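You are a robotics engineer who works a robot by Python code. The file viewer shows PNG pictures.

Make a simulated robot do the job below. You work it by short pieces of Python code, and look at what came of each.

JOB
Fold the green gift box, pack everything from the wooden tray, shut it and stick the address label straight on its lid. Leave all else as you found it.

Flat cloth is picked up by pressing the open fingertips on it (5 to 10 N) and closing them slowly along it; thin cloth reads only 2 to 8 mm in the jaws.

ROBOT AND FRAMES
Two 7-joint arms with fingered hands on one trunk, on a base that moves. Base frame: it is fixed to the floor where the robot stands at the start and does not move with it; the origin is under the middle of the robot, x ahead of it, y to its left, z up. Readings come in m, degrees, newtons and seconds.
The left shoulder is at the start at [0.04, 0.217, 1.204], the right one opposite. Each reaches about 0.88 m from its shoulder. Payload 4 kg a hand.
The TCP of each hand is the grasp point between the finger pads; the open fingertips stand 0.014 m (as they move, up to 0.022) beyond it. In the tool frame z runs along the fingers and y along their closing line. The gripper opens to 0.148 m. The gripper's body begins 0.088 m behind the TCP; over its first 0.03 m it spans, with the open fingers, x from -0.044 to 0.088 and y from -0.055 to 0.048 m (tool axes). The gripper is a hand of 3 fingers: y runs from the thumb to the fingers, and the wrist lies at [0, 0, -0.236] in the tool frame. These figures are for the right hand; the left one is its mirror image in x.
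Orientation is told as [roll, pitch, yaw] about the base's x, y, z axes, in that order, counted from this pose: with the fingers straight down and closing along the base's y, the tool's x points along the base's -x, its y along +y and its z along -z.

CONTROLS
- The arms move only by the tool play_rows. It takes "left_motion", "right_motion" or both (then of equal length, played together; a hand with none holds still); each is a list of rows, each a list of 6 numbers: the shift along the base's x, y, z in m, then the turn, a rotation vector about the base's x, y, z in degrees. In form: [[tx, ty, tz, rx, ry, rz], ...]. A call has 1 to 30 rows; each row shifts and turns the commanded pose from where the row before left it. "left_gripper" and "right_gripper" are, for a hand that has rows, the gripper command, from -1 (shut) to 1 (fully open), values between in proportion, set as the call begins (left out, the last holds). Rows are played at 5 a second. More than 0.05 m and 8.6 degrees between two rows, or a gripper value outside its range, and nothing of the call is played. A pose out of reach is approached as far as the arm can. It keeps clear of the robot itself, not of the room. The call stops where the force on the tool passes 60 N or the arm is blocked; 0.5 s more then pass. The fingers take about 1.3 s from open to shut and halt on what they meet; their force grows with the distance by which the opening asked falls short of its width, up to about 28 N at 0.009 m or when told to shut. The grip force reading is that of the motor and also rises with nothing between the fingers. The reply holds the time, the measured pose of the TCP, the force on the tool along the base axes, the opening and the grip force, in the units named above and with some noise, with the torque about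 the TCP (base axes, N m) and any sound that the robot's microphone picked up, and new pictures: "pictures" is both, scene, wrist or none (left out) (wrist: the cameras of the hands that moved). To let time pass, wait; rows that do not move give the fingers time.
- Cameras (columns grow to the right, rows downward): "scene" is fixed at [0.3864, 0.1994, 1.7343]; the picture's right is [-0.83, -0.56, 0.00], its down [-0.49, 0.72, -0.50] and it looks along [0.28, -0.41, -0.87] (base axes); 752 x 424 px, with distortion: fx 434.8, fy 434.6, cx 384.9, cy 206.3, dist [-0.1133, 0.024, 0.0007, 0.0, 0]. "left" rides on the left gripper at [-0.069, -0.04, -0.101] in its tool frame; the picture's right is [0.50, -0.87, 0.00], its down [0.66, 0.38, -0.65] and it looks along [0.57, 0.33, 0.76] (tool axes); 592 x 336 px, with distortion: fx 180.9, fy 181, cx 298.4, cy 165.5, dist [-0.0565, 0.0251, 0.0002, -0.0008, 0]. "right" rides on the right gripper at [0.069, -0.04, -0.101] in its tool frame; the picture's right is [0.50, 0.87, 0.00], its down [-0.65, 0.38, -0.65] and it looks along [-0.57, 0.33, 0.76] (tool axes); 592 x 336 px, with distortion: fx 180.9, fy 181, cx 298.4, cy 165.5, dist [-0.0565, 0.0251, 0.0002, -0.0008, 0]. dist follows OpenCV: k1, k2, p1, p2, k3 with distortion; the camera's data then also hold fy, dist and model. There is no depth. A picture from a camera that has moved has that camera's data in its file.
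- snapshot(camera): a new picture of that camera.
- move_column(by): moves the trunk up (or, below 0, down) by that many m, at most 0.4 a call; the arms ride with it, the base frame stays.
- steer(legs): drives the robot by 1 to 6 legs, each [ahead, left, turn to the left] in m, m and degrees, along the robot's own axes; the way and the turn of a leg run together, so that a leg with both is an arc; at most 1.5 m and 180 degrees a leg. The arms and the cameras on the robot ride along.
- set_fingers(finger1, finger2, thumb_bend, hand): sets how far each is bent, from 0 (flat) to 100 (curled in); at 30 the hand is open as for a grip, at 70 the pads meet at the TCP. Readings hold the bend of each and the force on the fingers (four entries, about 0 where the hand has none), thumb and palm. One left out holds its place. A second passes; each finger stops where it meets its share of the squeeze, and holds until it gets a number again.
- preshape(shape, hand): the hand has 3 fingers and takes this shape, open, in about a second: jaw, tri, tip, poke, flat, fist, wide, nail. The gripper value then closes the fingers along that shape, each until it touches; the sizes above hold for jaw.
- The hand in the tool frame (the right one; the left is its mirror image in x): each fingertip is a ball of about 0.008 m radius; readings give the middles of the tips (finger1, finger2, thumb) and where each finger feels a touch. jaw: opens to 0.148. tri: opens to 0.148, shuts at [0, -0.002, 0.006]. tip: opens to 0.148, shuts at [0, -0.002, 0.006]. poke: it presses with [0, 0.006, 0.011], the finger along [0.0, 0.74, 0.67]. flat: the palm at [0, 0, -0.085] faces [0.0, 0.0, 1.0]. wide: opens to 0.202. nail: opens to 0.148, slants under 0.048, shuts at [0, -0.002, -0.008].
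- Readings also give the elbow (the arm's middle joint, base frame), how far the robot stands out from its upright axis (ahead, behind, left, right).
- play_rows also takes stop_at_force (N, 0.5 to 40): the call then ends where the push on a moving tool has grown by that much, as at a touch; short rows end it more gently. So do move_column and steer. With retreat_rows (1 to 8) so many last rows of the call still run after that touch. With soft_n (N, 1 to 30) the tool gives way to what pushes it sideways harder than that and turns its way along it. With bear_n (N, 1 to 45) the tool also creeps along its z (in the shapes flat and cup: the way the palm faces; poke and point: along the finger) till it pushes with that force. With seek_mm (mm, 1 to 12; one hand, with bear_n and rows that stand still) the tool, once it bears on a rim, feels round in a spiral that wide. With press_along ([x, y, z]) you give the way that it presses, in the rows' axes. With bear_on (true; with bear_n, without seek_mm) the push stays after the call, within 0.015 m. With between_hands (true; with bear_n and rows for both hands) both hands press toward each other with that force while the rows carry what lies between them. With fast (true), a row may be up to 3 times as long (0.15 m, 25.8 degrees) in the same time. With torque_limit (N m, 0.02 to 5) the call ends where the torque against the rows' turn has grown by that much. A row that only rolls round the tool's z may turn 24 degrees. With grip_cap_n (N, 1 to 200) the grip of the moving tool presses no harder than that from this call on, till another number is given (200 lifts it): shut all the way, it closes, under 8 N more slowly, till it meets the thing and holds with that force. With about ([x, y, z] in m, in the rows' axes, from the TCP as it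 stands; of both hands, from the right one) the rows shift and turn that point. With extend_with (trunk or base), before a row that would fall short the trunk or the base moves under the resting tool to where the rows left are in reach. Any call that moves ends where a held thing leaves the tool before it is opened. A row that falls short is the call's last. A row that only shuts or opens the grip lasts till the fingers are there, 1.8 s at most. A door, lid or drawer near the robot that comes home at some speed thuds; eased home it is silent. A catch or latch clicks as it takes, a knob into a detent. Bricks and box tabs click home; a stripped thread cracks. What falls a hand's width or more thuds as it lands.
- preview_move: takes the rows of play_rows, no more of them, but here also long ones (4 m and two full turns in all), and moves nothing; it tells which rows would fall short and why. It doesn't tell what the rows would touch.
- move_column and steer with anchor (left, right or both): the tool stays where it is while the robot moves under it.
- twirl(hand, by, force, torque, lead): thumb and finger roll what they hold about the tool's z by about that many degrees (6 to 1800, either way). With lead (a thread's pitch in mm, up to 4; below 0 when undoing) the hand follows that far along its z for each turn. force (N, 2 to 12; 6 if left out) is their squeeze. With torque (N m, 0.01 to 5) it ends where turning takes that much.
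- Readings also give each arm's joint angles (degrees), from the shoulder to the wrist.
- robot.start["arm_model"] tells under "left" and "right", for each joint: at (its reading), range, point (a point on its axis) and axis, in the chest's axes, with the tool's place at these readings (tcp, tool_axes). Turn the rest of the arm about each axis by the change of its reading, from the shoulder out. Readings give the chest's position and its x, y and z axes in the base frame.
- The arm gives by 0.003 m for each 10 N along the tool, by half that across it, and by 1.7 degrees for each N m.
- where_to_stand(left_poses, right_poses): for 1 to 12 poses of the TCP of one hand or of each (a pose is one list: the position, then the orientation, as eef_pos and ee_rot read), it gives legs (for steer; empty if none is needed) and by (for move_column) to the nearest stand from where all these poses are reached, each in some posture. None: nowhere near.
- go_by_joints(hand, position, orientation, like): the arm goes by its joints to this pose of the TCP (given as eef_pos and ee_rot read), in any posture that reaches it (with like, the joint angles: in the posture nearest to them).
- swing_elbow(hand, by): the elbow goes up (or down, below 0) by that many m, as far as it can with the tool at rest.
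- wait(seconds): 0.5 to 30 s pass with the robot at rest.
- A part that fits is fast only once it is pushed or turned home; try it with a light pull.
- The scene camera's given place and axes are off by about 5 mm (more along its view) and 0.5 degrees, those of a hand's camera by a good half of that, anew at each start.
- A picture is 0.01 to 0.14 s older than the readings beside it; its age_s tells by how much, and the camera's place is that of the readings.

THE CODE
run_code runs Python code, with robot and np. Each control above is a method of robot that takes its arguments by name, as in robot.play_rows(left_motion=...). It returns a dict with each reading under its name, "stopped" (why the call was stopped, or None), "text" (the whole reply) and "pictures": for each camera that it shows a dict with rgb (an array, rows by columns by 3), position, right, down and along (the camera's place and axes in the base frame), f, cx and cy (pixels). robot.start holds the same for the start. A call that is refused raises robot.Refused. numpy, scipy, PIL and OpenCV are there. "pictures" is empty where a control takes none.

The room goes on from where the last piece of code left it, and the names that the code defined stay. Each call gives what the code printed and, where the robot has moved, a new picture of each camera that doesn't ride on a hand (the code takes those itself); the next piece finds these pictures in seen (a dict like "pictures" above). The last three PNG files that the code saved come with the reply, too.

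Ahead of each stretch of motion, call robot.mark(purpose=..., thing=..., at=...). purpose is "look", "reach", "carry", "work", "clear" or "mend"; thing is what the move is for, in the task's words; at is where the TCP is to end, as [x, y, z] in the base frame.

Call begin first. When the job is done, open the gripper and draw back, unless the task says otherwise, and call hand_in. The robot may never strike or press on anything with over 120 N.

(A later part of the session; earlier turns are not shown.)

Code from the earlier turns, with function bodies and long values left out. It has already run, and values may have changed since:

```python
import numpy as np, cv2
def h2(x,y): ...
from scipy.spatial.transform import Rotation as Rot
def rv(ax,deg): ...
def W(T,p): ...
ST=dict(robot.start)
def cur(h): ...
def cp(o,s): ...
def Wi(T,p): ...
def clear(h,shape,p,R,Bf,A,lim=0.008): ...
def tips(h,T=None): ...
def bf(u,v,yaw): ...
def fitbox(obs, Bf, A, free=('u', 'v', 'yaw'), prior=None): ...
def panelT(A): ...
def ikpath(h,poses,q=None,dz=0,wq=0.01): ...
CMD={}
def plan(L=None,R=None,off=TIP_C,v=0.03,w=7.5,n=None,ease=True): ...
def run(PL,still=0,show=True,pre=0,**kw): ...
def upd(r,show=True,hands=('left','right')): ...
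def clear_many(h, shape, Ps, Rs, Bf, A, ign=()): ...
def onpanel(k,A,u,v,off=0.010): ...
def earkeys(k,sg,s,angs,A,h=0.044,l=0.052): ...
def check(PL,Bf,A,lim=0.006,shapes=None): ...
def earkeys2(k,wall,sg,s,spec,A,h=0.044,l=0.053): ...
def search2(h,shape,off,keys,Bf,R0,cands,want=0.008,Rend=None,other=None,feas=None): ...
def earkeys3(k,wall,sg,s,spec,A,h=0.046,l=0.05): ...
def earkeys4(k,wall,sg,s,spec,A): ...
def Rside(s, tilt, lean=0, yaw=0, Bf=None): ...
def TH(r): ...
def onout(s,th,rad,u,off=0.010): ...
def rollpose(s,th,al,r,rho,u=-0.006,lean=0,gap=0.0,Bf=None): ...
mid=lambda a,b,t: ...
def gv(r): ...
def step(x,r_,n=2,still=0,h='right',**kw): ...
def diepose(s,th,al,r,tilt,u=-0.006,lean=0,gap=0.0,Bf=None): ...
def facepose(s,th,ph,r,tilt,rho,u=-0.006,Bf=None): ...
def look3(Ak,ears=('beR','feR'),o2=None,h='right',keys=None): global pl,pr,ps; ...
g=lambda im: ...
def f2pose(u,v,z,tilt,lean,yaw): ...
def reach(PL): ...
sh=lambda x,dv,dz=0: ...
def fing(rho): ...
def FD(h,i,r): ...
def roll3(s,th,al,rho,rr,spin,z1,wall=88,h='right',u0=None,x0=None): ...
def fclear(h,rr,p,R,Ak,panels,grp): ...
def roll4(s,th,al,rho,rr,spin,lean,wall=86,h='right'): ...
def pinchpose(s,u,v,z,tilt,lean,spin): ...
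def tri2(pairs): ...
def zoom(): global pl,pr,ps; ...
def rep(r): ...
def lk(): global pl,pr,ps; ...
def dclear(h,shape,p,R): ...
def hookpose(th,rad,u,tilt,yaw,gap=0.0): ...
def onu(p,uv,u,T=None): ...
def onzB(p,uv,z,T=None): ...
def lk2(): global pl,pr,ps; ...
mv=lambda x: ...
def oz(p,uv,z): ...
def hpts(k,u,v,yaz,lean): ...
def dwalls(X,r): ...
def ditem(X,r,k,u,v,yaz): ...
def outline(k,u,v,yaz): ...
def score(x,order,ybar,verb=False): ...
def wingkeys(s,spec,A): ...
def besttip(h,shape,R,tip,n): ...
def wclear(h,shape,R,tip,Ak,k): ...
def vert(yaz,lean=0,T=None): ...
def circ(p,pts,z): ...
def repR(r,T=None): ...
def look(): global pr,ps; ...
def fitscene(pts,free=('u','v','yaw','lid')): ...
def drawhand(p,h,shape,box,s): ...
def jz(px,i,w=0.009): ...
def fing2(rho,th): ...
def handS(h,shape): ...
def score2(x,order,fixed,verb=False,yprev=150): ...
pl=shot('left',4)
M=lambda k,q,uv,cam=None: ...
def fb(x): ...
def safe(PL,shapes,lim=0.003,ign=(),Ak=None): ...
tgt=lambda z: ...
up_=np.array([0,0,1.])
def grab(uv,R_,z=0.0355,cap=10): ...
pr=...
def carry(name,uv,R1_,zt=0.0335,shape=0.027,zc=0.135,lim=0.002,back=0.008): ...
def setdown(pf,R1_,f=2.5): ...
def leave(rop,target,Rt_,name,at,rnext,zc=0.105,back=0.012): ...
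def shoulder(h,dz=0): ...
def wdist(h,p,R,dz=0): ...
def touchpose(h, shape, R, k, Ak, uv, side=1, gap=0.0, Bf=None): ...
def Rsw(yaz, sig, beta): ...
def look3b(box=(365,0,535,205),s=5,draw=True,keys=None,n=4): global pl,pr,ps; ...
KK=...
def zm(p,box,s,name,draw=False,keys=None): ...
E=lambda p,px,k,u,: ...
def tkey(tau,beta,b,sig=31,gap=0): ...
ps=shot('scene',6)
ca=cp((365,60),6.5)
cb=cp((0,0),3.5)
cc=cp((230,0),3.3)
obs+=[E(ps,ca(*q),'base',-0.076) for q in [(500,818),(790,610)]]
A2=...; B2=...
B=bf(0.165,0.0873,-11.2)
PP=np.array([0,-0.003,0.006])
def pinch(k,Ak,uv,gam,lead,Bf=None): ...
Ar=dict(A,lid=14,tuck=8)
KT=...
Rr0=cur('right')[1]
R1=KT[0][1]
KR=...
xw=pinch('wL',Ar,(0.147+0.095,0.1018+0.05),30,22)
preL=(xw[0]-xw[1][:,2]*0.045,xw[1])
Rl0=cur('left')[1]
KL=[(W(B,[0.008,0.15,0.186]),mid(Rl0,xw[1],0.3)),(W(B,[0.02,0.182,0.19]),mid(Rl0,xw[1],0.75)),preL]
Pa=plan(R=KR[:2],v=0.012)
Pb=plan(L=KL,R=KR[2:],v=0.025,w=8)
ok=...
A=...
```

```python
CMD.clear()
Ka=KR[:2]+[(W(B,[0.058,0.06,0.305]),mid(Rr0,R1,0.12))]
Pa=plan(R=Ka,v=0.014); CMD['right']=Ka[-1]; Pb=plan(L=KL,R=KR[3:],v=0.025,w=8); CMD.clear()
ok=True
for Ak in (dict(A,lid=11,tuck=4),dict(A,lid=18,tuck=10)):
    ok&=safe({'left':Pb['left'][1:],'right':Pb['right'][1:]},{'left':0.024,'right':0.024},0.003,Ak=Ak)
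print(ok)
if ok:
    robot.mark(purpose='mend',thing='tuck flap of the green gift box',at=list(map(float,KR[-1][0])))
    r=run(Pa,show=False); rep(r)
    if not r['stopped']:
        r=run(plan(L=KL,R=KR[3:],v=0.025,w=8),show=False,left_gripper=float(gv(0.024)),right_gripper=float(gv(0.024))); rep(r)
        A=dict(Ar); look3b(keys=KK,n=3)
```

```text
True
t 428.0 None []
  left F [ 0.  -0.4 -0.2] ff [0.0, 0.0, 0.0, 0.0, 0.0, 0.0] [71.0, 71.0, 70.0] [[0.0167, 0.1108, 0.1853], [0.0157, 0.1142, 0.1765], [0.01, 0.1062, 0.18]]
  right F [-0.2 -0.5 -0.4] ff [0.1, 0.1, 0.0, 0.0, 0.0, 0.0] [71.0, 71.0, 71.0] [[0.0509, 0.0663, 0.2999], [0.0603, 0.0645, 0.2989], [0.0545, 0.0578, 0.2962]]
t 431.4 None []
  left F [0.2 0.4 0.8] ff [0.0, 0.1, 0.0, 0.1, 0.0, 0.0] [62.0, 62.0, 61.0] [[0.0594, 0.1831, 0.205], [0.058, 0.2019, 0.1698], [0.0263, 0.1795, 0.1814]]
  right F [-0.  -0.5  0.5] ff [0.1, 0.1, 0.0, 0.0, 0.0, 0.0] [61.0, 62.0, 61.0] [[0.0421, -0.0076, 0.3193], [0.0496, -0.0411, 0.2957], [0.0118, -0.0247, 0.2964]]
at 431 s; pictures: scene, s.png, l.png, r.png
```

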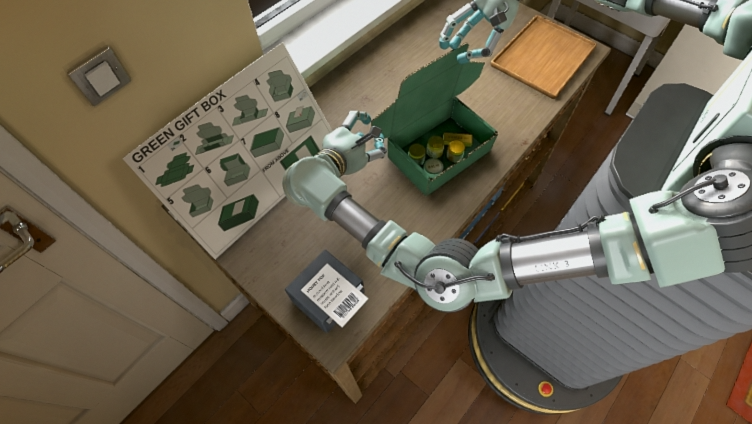

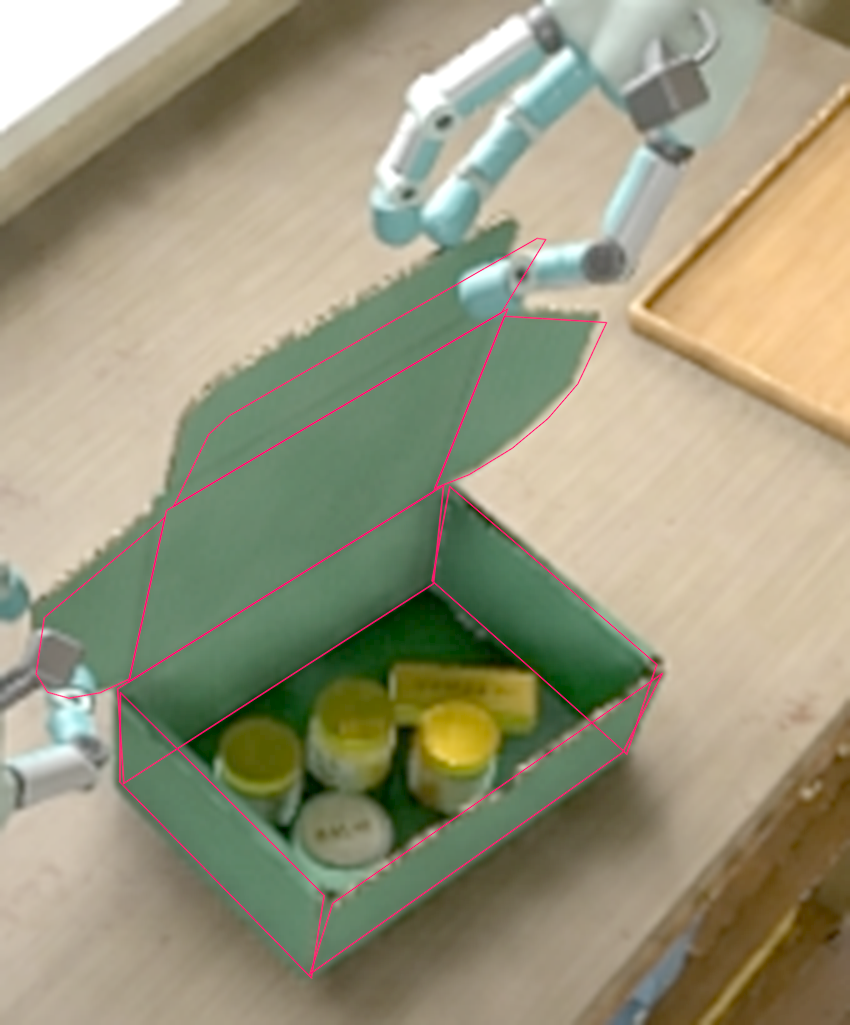

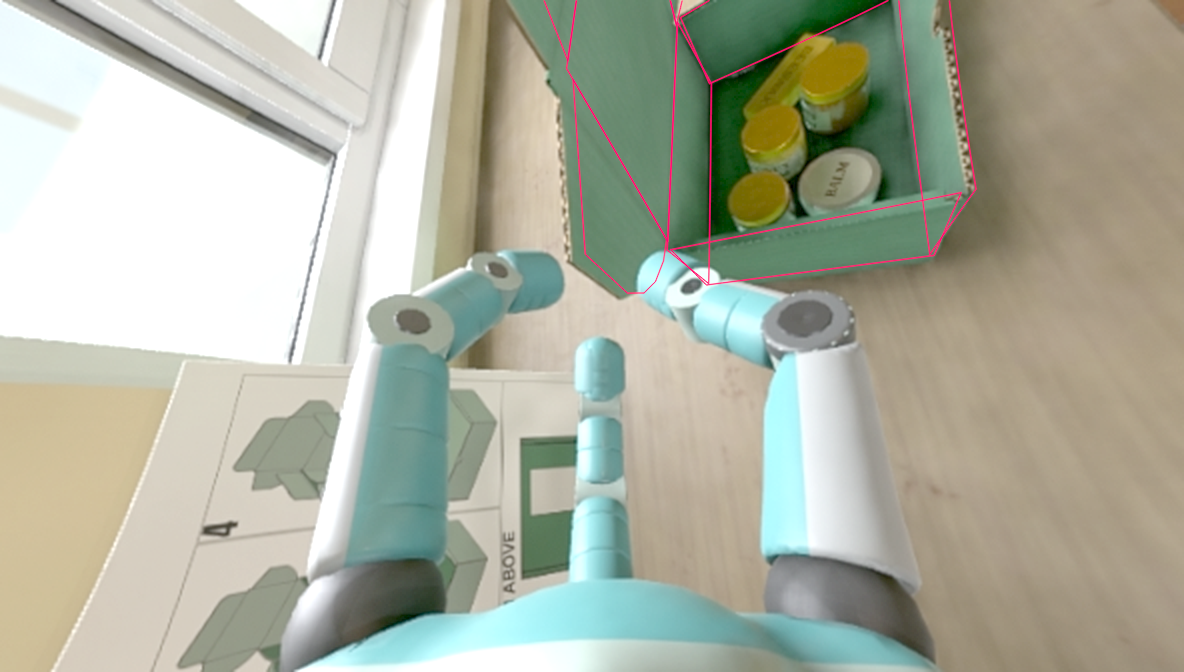

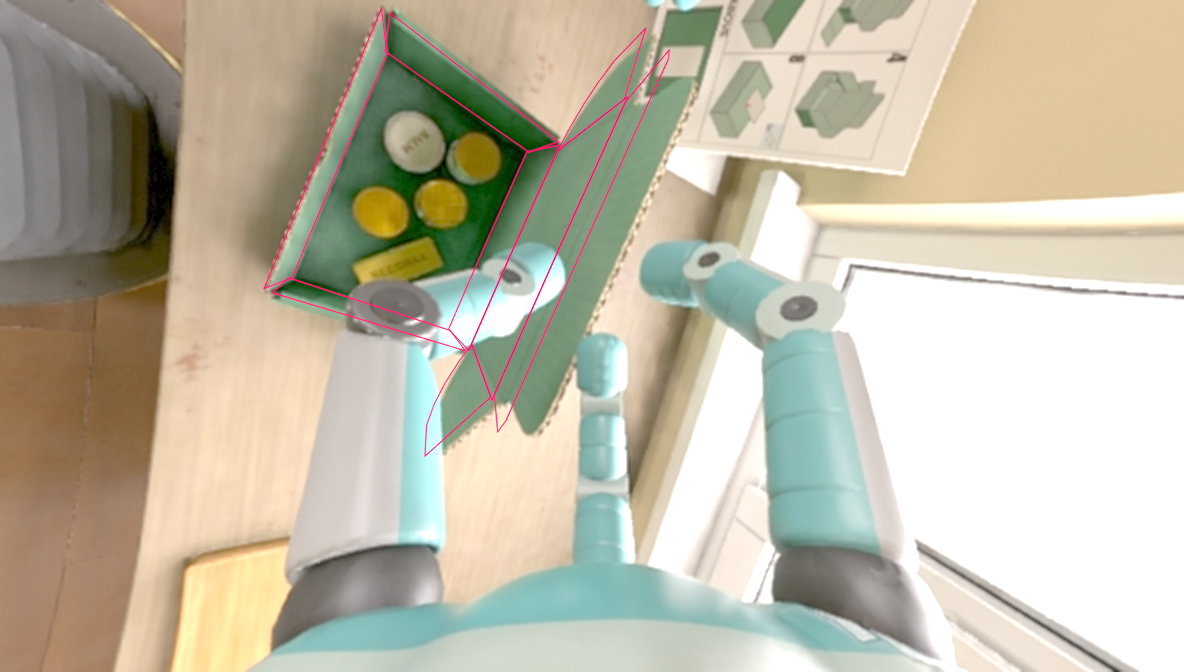

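```python
c5_=cp((365,0),5)
obs=[E(pr,h2(*q),'tuck',0.357) for q in [(681,125),(640,220),(600,310),(560,395)]]+[E(pl,h2(*q),'tuck',0.357) for q in []]
obs+=[(pr,h2(640,100),'lid',(0.288,0.1)),(pr,h2(506,402),'lid',(0.288,-0.1)),(pr,h2(562,146),'back',(0.147,0.105)),(pr,h2(381,10),'front',(-0.147,0.1087)),(pr,h2(266,288),'front',(-0.147,-0.1087)),(pr,h2(443,452),'wR',(0.262,-0.165))]
obs+=[(pl,h2(548,76),'lid',(0.29,0.1)),(pl,h2(567,260),'wL',(0.262,0.165)),(pl,h2(618,297),'wL',(0.215,0.165)),(pl,h2(972,192),'front',(-0.147,0.1087)),(pl,h2(934,257),'base',(-0.075,0.1116)),(pl,h2(710,82),'base',(0.073,-0.1045))]
obs+=[(ps,c5_(310,975),'base',(-0.075,0.1116)),(ps,c5_(120,785),'base',(0.075,0.1116)),(ps,c5_(627,752),'base',(-0.075,-0.1116)),(ps,c5_(601,316),'wR',(0.262,-0.165)),(ps,c5_(32,606),'wL',(0.262,0.165))]+[E(ps,c5_(*q),'tuck',0.357) for q in [(250,360),(380,287)]]
B2,A2=fitbox(obs,B,A,free=('u','v','yaw','back','lid','tuck','front','wL','wR'))
B,A=B2,A2; look3b(keys=KK,n=2)
```

```text
{'u': (0.1653, 0.0007), 'v': (0.0883, 0.0004), 'yaw': (-10.8, 0.2), 'back': (84.3, 1.2), 'lid': (12.4, 1.6), 'tuck': (2.8, 1.0), 'front': (85.3, 0.8), 'wL': (-0.8, 0.8), 'wR': (18.4, 1.2)} res [ 0.2  0.8  0.8 -0.3  3.9 -1.7 -1.5  2.4  1.7  0.2 -1.1  0.   0.  -0.6
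  3.1 -1.9  0.3  0.9  0.5  0.1 -0.1 -0.4  0.4  0.9 -0.5  0.6  0.8  2.5
  0.1  1.6 -1.4  0.6 -0.3 -0.5 -2.4  1.2 -0.4  0.5 -1.1 -1.5]
at 431 s; pictures: s.png, l.png, r.png
```

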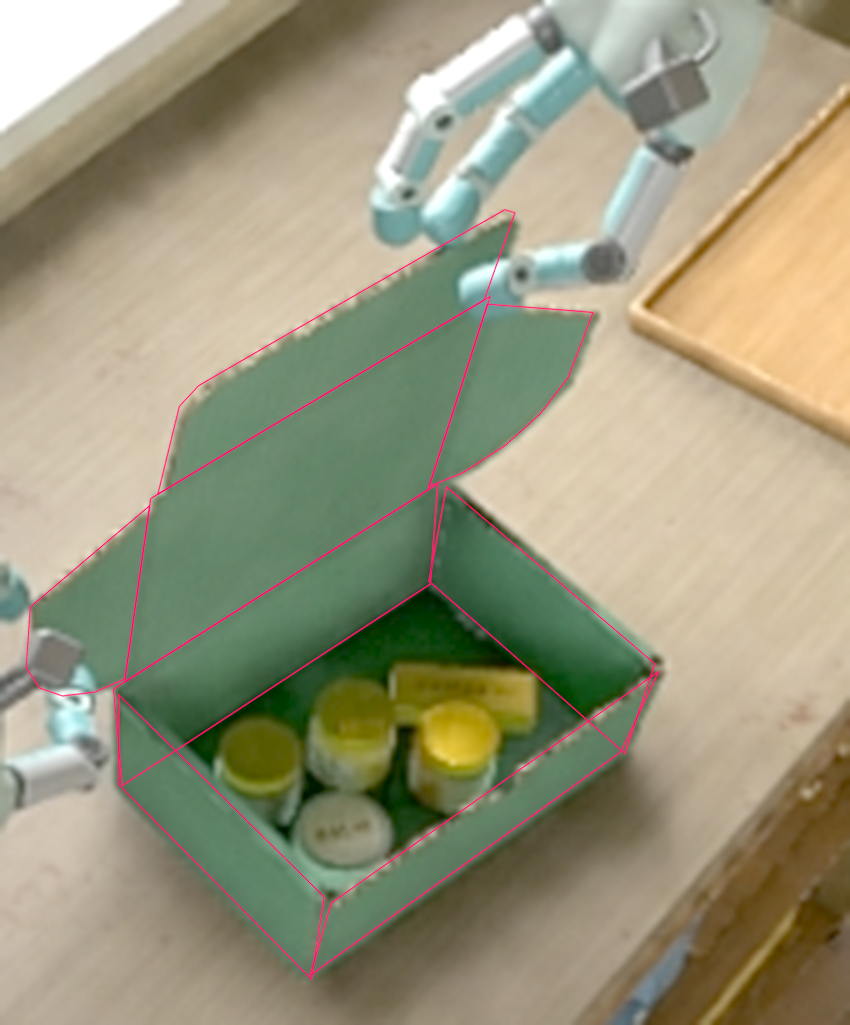

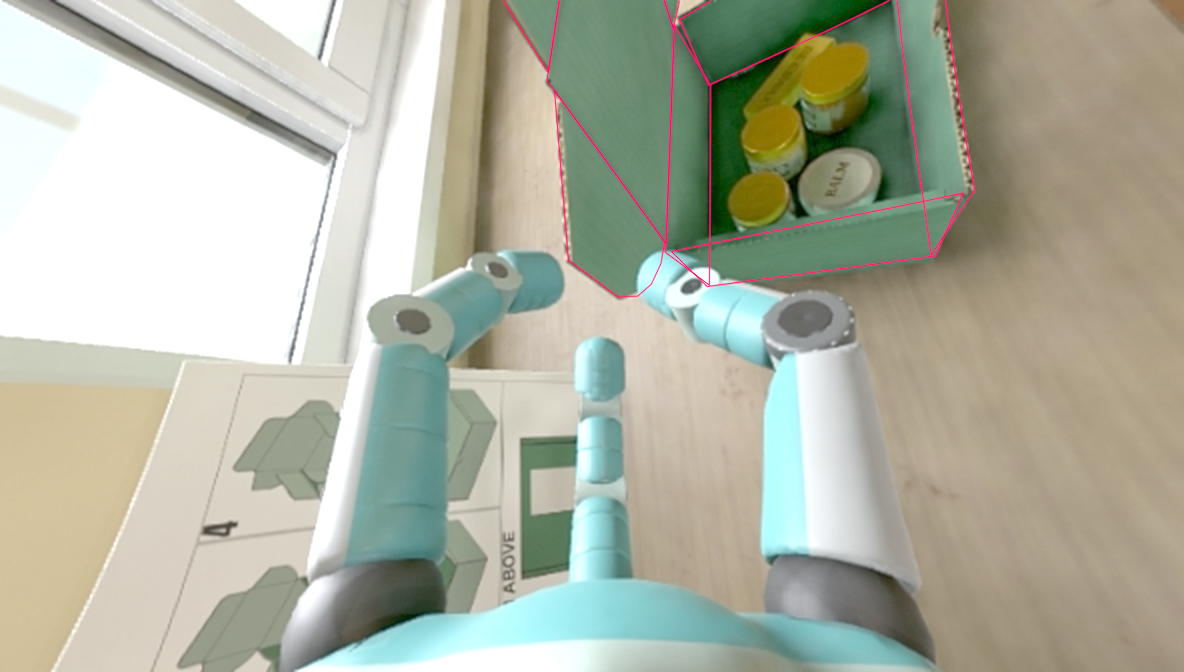

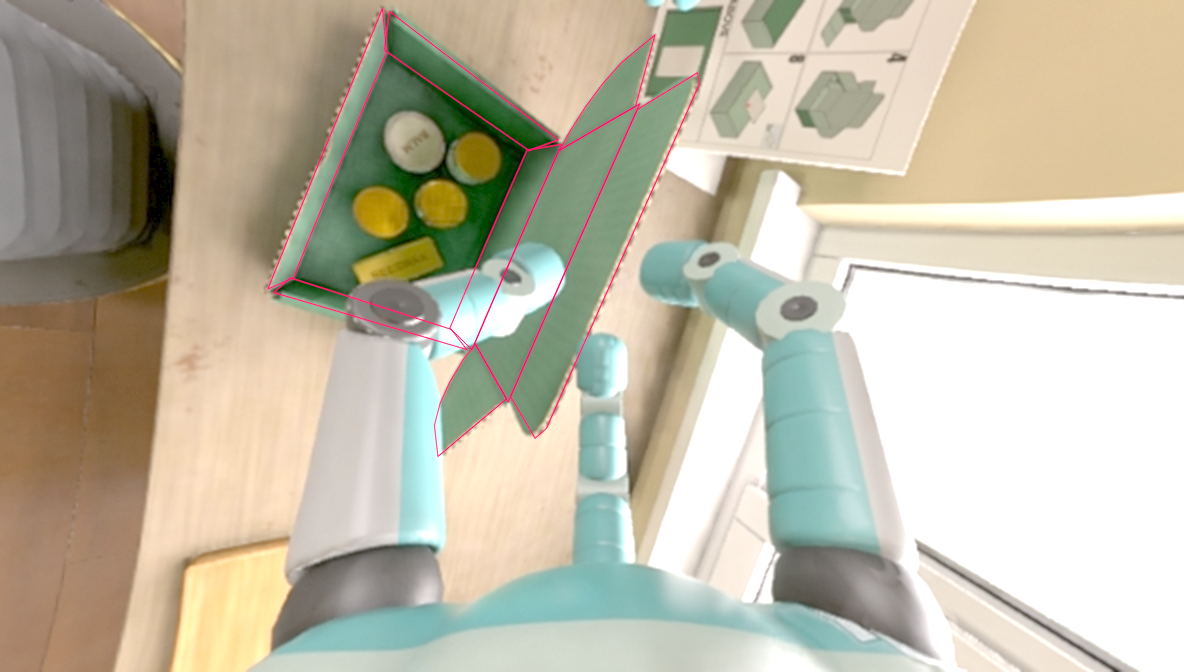

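```python
x0=pinch('tuck',A,(0.341,0),-35,2)
CMD.clear(); Kp=[(x0[0]-x0[1][:,2]*0.036+up_*0.006,x0[1]),(x0[0]-x0[1][:,2]*0.018+up_*0.002,x0[1]),x0]
Pa=plan(R=Kp,v=0.014)
print([clear('right',0.024,*x,B,A,0.005) for x in Pa['right']])
if safe(Pa,{'left':0.024,'right':0.024},0.002):
    robot.mark(purpose='reach',thing='tuck flap of the green gift box',at=list(map(float,x0[0])))
    r=run(Pa,show=False); rep(r)
    r=upd(robot.play_rows(right_motion=[[0]*6],right_gripper=-1,grip_cap_n=20),show=False); rep(r); print(r['right_finger_gap'],r['right_grasp_force'],r.get('right_touch'),r['right_fingertips'])
    look3b(keys=KK,n=2)
```

```text
[[], [], [], [], [], []]
t 433.0 None []
  left F [-1.7  0.1 -0.5] ff [0.0, 0.0, 0.1, 0.0, 0.0, 0.0] [62.0, 62.0, 61.0] [[0.0606, 0.182, 0.2049], [0.0594, 0.2008, 0.1697], [0.0275, 0.1786, 0.1813]]
  right F [ 0.8 -0.4 -1. ] ff [0.0, 0.1, 0.0, 0.0, 0.0, 0.1] [61.0, 62.0, 61.0] [[0.0665, 0.0156, 0.2803], [0.0712, -0.0178, 0.2557], [0.0338, -0.0011, 0.2607]]
t 434.7 None []
  left F [-0.4 -0.2 -0.4] ff [0.0, 0.0, 0.0, 0.1, 0.0, 0.0] [62.0, 62.0, 61.0] [[0.0607, 0.182, 0.2048], [0.0595, 0.2008, 0.1696], [0.0276, 0.1786, 0.1812]]
  right F [ 0.   0.9 -0.6] ff [18.8, 0.1, 0.0, 0.0, 18.0, 0.0] [71.0, 71.0, 69.0] [[0.0607, 0.0012, 0.2673], [0.0623, -0.0078, 0.2633], [0.0488, -0.0019, 0.2628]]
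0.0032 20.0 [[0.0023, 0.0025, 0.0049], None, [0.0013, -0.0041, 0.0056]] [[0.004, 0.0038, 0.0054], [-0.0058, 0.0046, 0.0037], [0.0003, -0.0088, 0.0052]]
at 435 s; pictures: scene, s.png, l.png, r.png
```

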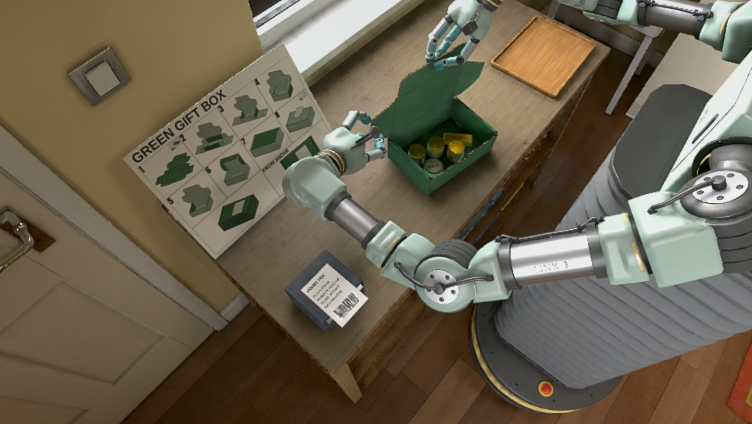

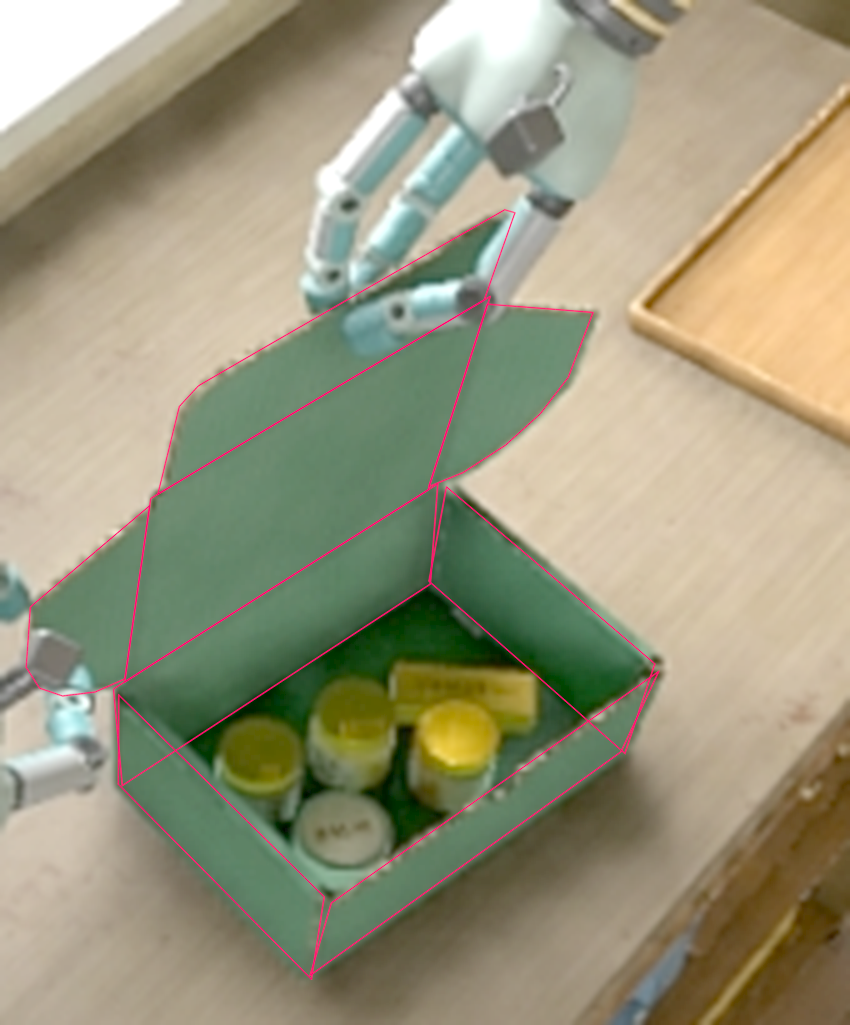

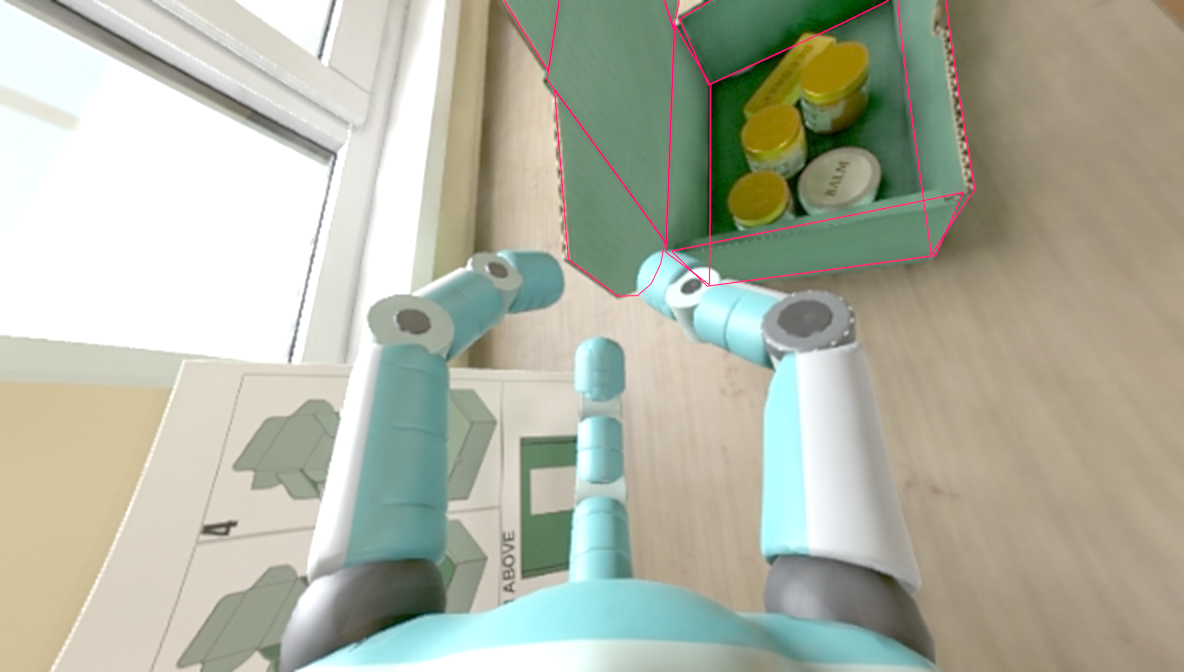

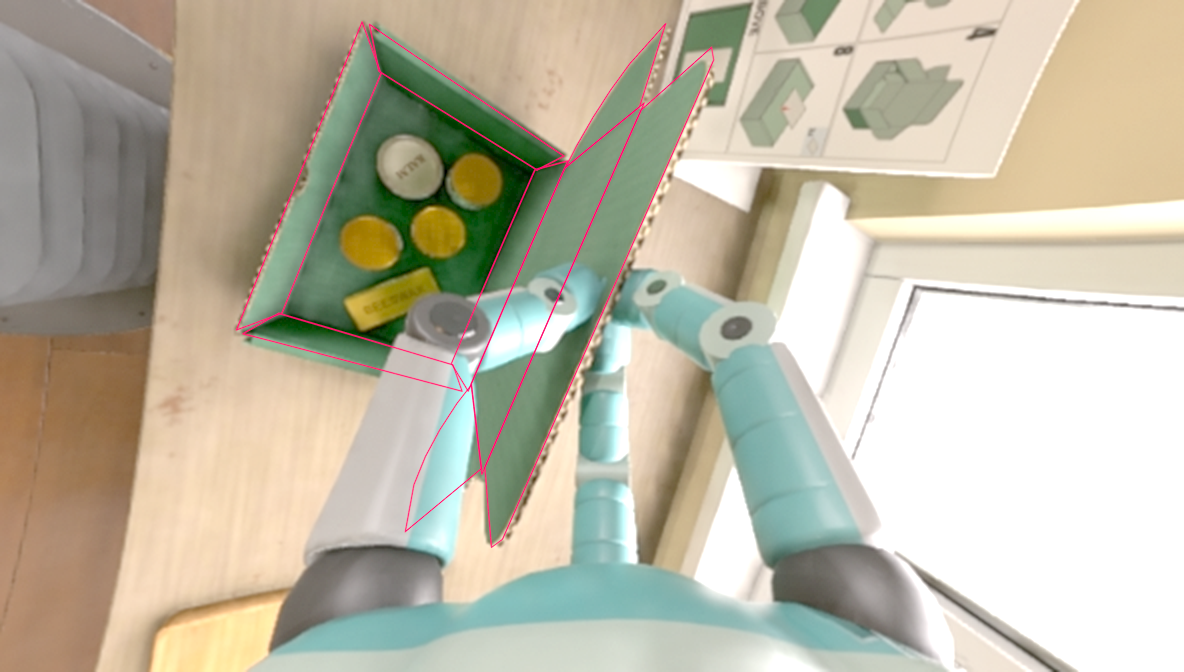

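```python
A0=dict(A)
def tk(t,l,dl,db): return pinch('tuck',dict(A0,tuck=t,lid=A0['lid']+dl),(0.341-db,0),-35,l)
K1=[tk(10,7,1,0.0005),tk(20,9,2,0.0015),tk(35,6,3,0.002),tk(50,0,3,0.002)]
K2=[tk(65,-6,3,0.0015),tk(85,-15,3,0.001),tk(100,-22,3,0.001),tk(116,-28,3,0.001)]
CMD.clear(); Pa=plan(R=K1,v=0.008,w=5.5)
if reach(Pa):
    robot.mark(purpose='work',thing='tuck flap of the green gift box',at=list(map(float,K2[-1][0])))
    r=run(Pa,show=False); rep(r); print(r['right_finger_gap'],r['right_ft_torque'],r.get('right_touch'))
    A=dict(A0,tuck=50,lid=A0['lid']+3); look3b(keys=KK,n=2)
```

```text
t 437.3 None []
  left F [0.2 0.5 0.1] ff [0.0, 0.0, 0.0, 0.0, 0.0, 0.1] [62.0, 62.0, 61.0] [[0.0592, 0.1816, 0.2053], [0.058, 0.2003, 0.1701], [0.0261, 0.1782, 0.1817]]
  right F [-2.6 -0.5 10. ] ff [0.0, 0.1, 0.0, 0.1, 19.8, 0.1] [71.0, 70.0, 69.0] [[0.0152, 0.0044, 0.2562], [0.0189, -0.0057, 0.2516], [0.01, 0.0004, 0.244]]
0.0032 [0.03, 0.04, 0.03] [None, None, [-0.0012, -0.0023, 0.0051]]
at 437 s; pictures: scene, s.png, l.png, r.png
```

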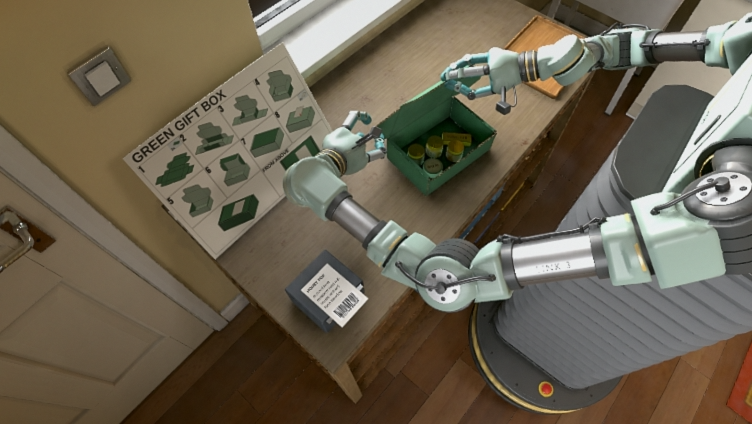

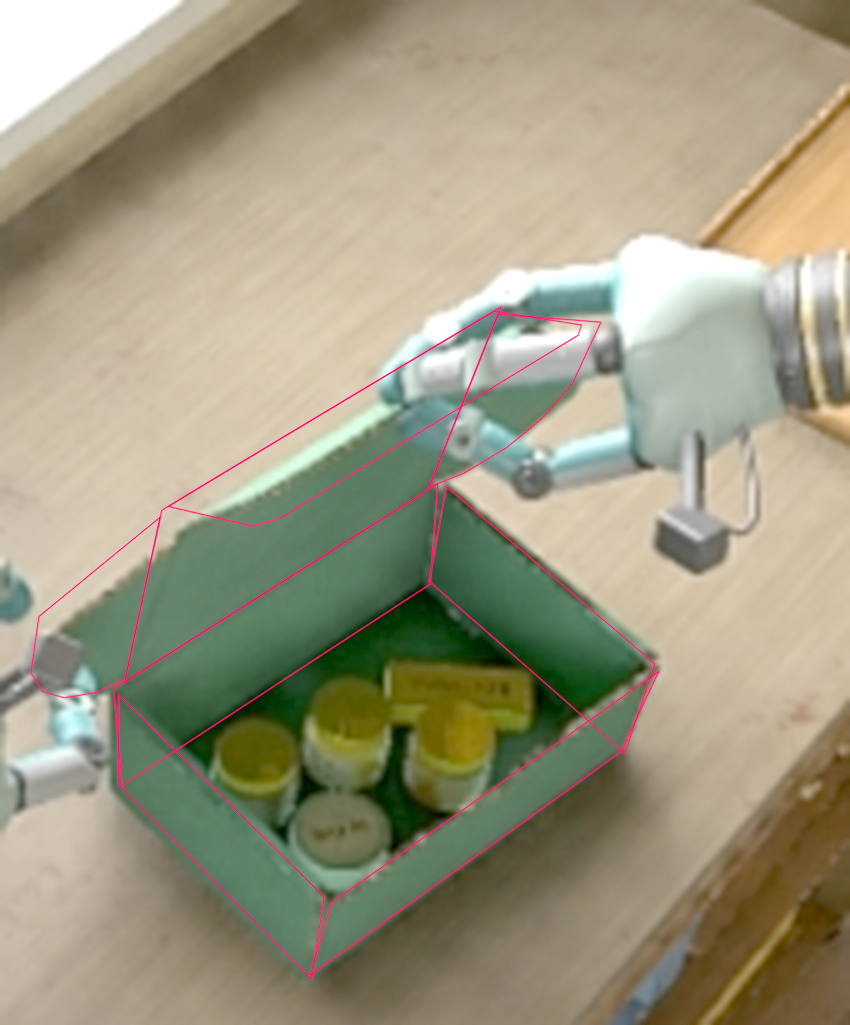

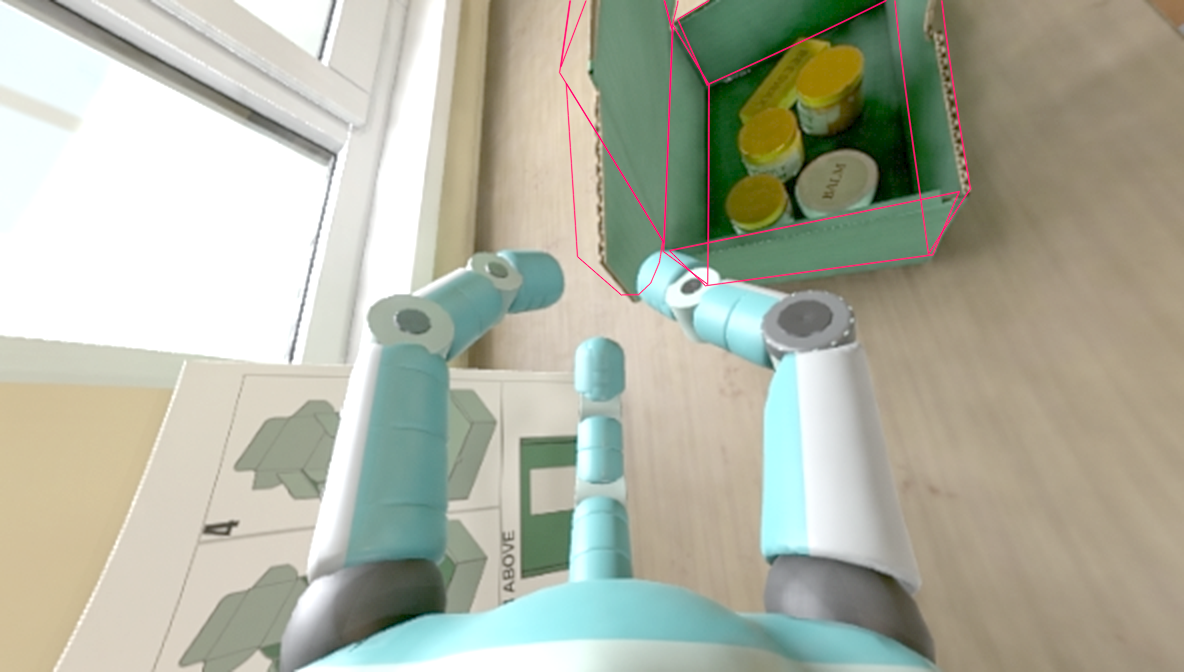

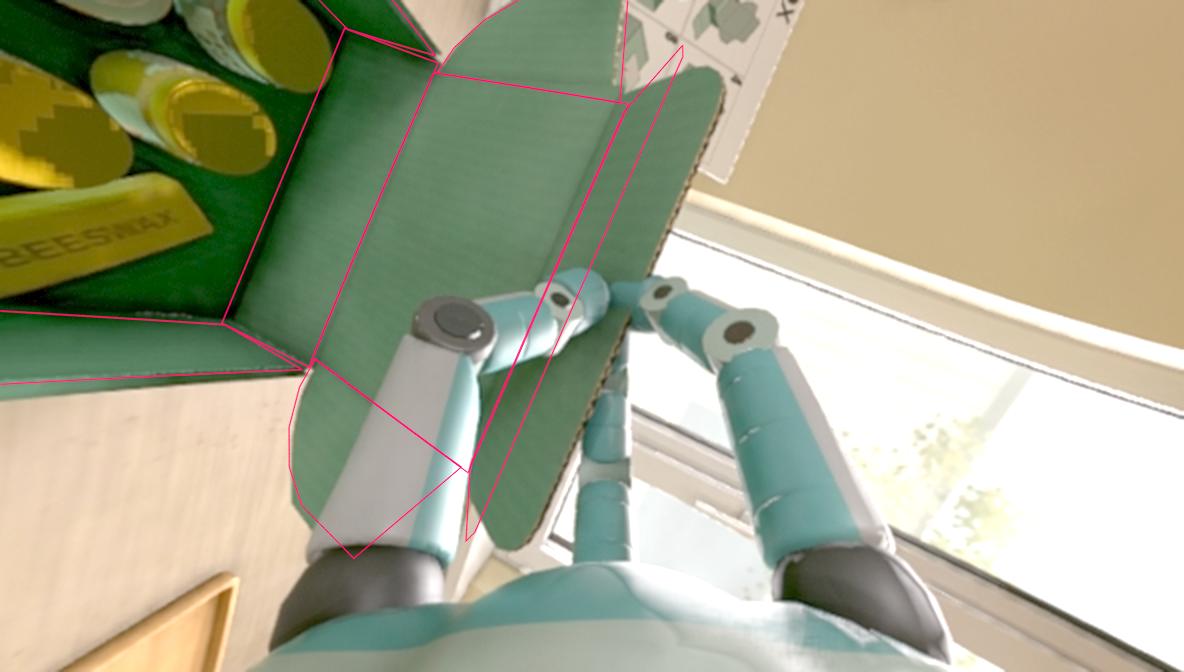

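```python
zm(pr,(180,0,400,300),3.5,'a.png'); zm(pl,(250,0,400,170),6,'b.png')
```

```text
at 437 s; pictures: a.png, b.png
```

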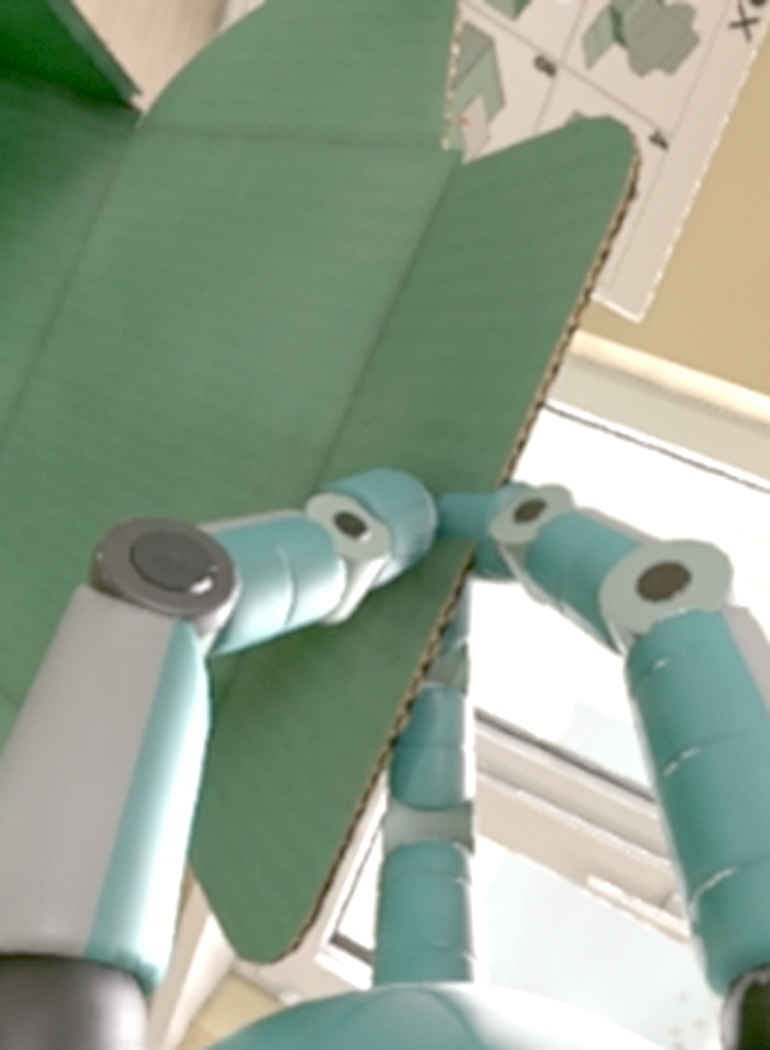

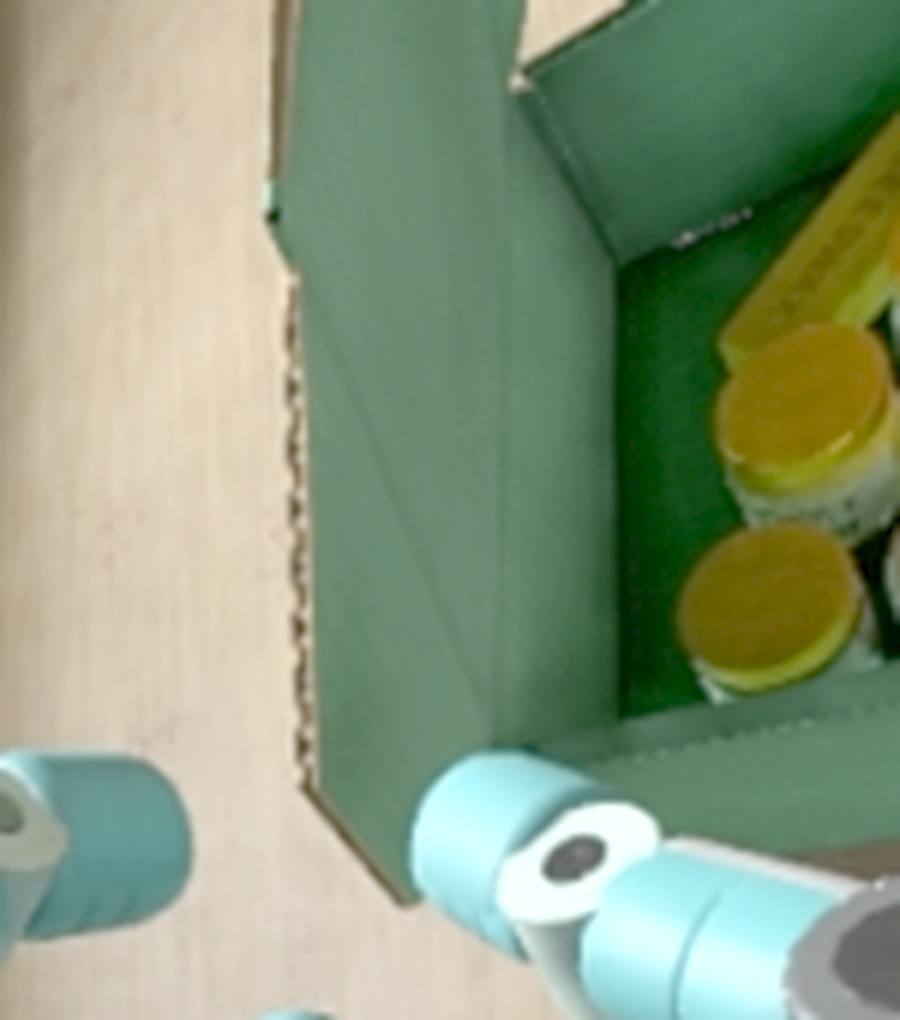

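```python
ca=cp((180,0),3.5); cb=cp((250,0),6)
obs=[E(pr,ca(*q),'tuck',0.357) for q in [(622,212),(530,425),(415,700),(325,910)]]+[E(pr,ca(*q),'lid',0.291) for q in [(440,200),(345,420)]]+[E(pr,ca(*q),'lid',0.147) for q in [(105,195),(10,425)]]
obs+=[(pl,cb(270,215),'lid',(0.291,0.1)),(pl,cb(308,790),'wL',(0.262,0.165)),(pl,cb(408,902),'wL',(0.215,0.165)),(pl,cb(620,268),'base',(0.073,-0.1045)),(pl,h2(966,194),'front',(-0.147,0.1087)),(pl,h2(931,256),'base',(-0.075,0.1116))]+[E(pl,cb(*q),'lid',0.147) for q in [(504,250),(495,650)]]
obs+=[(ps,c5_(309,975),'base',(-0.075,0.1116)),(ps,c5_(115,787),'base',(0.075,0.1116)),(ps,c5_(624,752),'base',(-0.075,-0.1116)),(pr,h2(222,324),'base',(0.073,-0.1045))]
B2,A2=fitbox(obs,B,A,free=('u','v','yaw','back','lid','tuck','front','wL'))
T_=B2@panelT(A2)['tuck']; p_,R_=cur('right'); print((Wi(T_,np.array(ST['right_fingertips'])@R_.T+p_)-[0.291,0,-0.001]).round(4), Wi(T_,np.array(ST['right_touch'][2])@R_.T+p_)-[0.291,0,-0.001])
print((T_[:3,:3].T@R_).round(2), T_[:3,:3].T@np.array(ST['right_wrist_force']))
print(clear('right',0.008,p_,R_,B2,A2,0.004))
```

```text
{'u': (0.166, 0.0007), 'v': (0.0898, 0.0005), 'yaw': (-10.6, 0.2), 'back': (82.3, 0.9), 'lid': (22.4, 1.1), 'tuck': (20.0, 1.0), 'front': (86.5, 1.1), 'wL': (2.0, 0.9)} res [-0.9 -0.7  0.5  1.2  1.1  1.6  0.2  1.  -2.4 -1.5  1.1 -1.7  0.  -1.7
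  0.6 -0.3  0.9  0.5 -1.3  0.9 -0.5 -1.4  0.   2.1 -0.8  0.3 -0.3 -0.5
 -3.1  3.7]
[[ 0.0558  0.0027  0.0004]
 [ 0.05   -0.0074  0.0001]
 [ 0.0488 -0.0012  0.0117]] [ 0.04919274 -0.0019221   0.00847979]
[[ 0.53  0.42 -0.74]
 [ 0.81 -0.    0.58]
 [ 0.24 -0.91 -0.35]] [ 9.68120918 -0.46878623 -3.59227341]
[(-9, 'tuck', 'f23'), (-8, 'tuck', 'f2tip'), (-6, 'tuck', 'f22'), (-5, 'tuck', 'f13'), (-5, 'tuck', 'f1tip'), (2, 'tuck', 'f21')]
at 437 s; pictures: none, as the robot has not moved
```

```python
B=B2; A0=dict(A2,back=83.3,lid=13.4,wL=0)
K2=[tk(62,-7,2,0.003),tk(75,-13,2,0.003),tk(88,-18,2,0.002)]
K3=[tk(102,-23,2,0.001),tk(117,-29,2,0.001)]
print(CMD.keys(),Wi(B,CMD['right'][0]),[Wi(B,x[0]).round(4) for x in K2+K3])
Pa=plan(R=K2,v=0.007,w=5.5)
if reach(Pa):
    r=run(Pa,show=False); rep(r); print(r['right_finger_gap'],r['right_ft_torque'],r.get('right_touch'))
    A=dict(A0,tuck=80,lid=A0['lid']+3); look3b(keys=KK,n=2)
```

```text
dict_keys(['right']) [ 0.01231815 -0.00511939  0.24282686] [array([ 0.0133, -0.0034,  0.2342]), array([ 0.0104, -0.0034,  0.2235]), array([ 0.0088, -0.0034,  0.2121]), array([ 0.0101, -0.0034,  0.1997]), array([ 0.0157, -0.0034,  0.1877])]
t 439.1 None []
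  left F [ 0.4 -0.1  0.4] ff [0.0, 0.0, 0.1, 0.1, 0.1, 0.1] [62.0, 62.0, 61.0] [[0.0598, 0.1792, 0.2052], [0.0587, 0.198, 0.1701], [0.0267, 0.1761, 0.1817]]
  right F [-2.9 -4.1  7.2] ff [0.0, 0.1, 0.0, 0.0, 17.2, 0.0] [71.0, 70.0, 69.0] [[0.011, 0.0042, 0.2266], [0.0168, -0.0049, 0.2256], [0.0114, 0.0012, 0.2126]]
0.003 [-0.03, -0.15, -0.01] [None, None, [0.0001, -0.0018, 0.0044]]
at 439 s; pictures: scene, s.png, l.png, r.png
```

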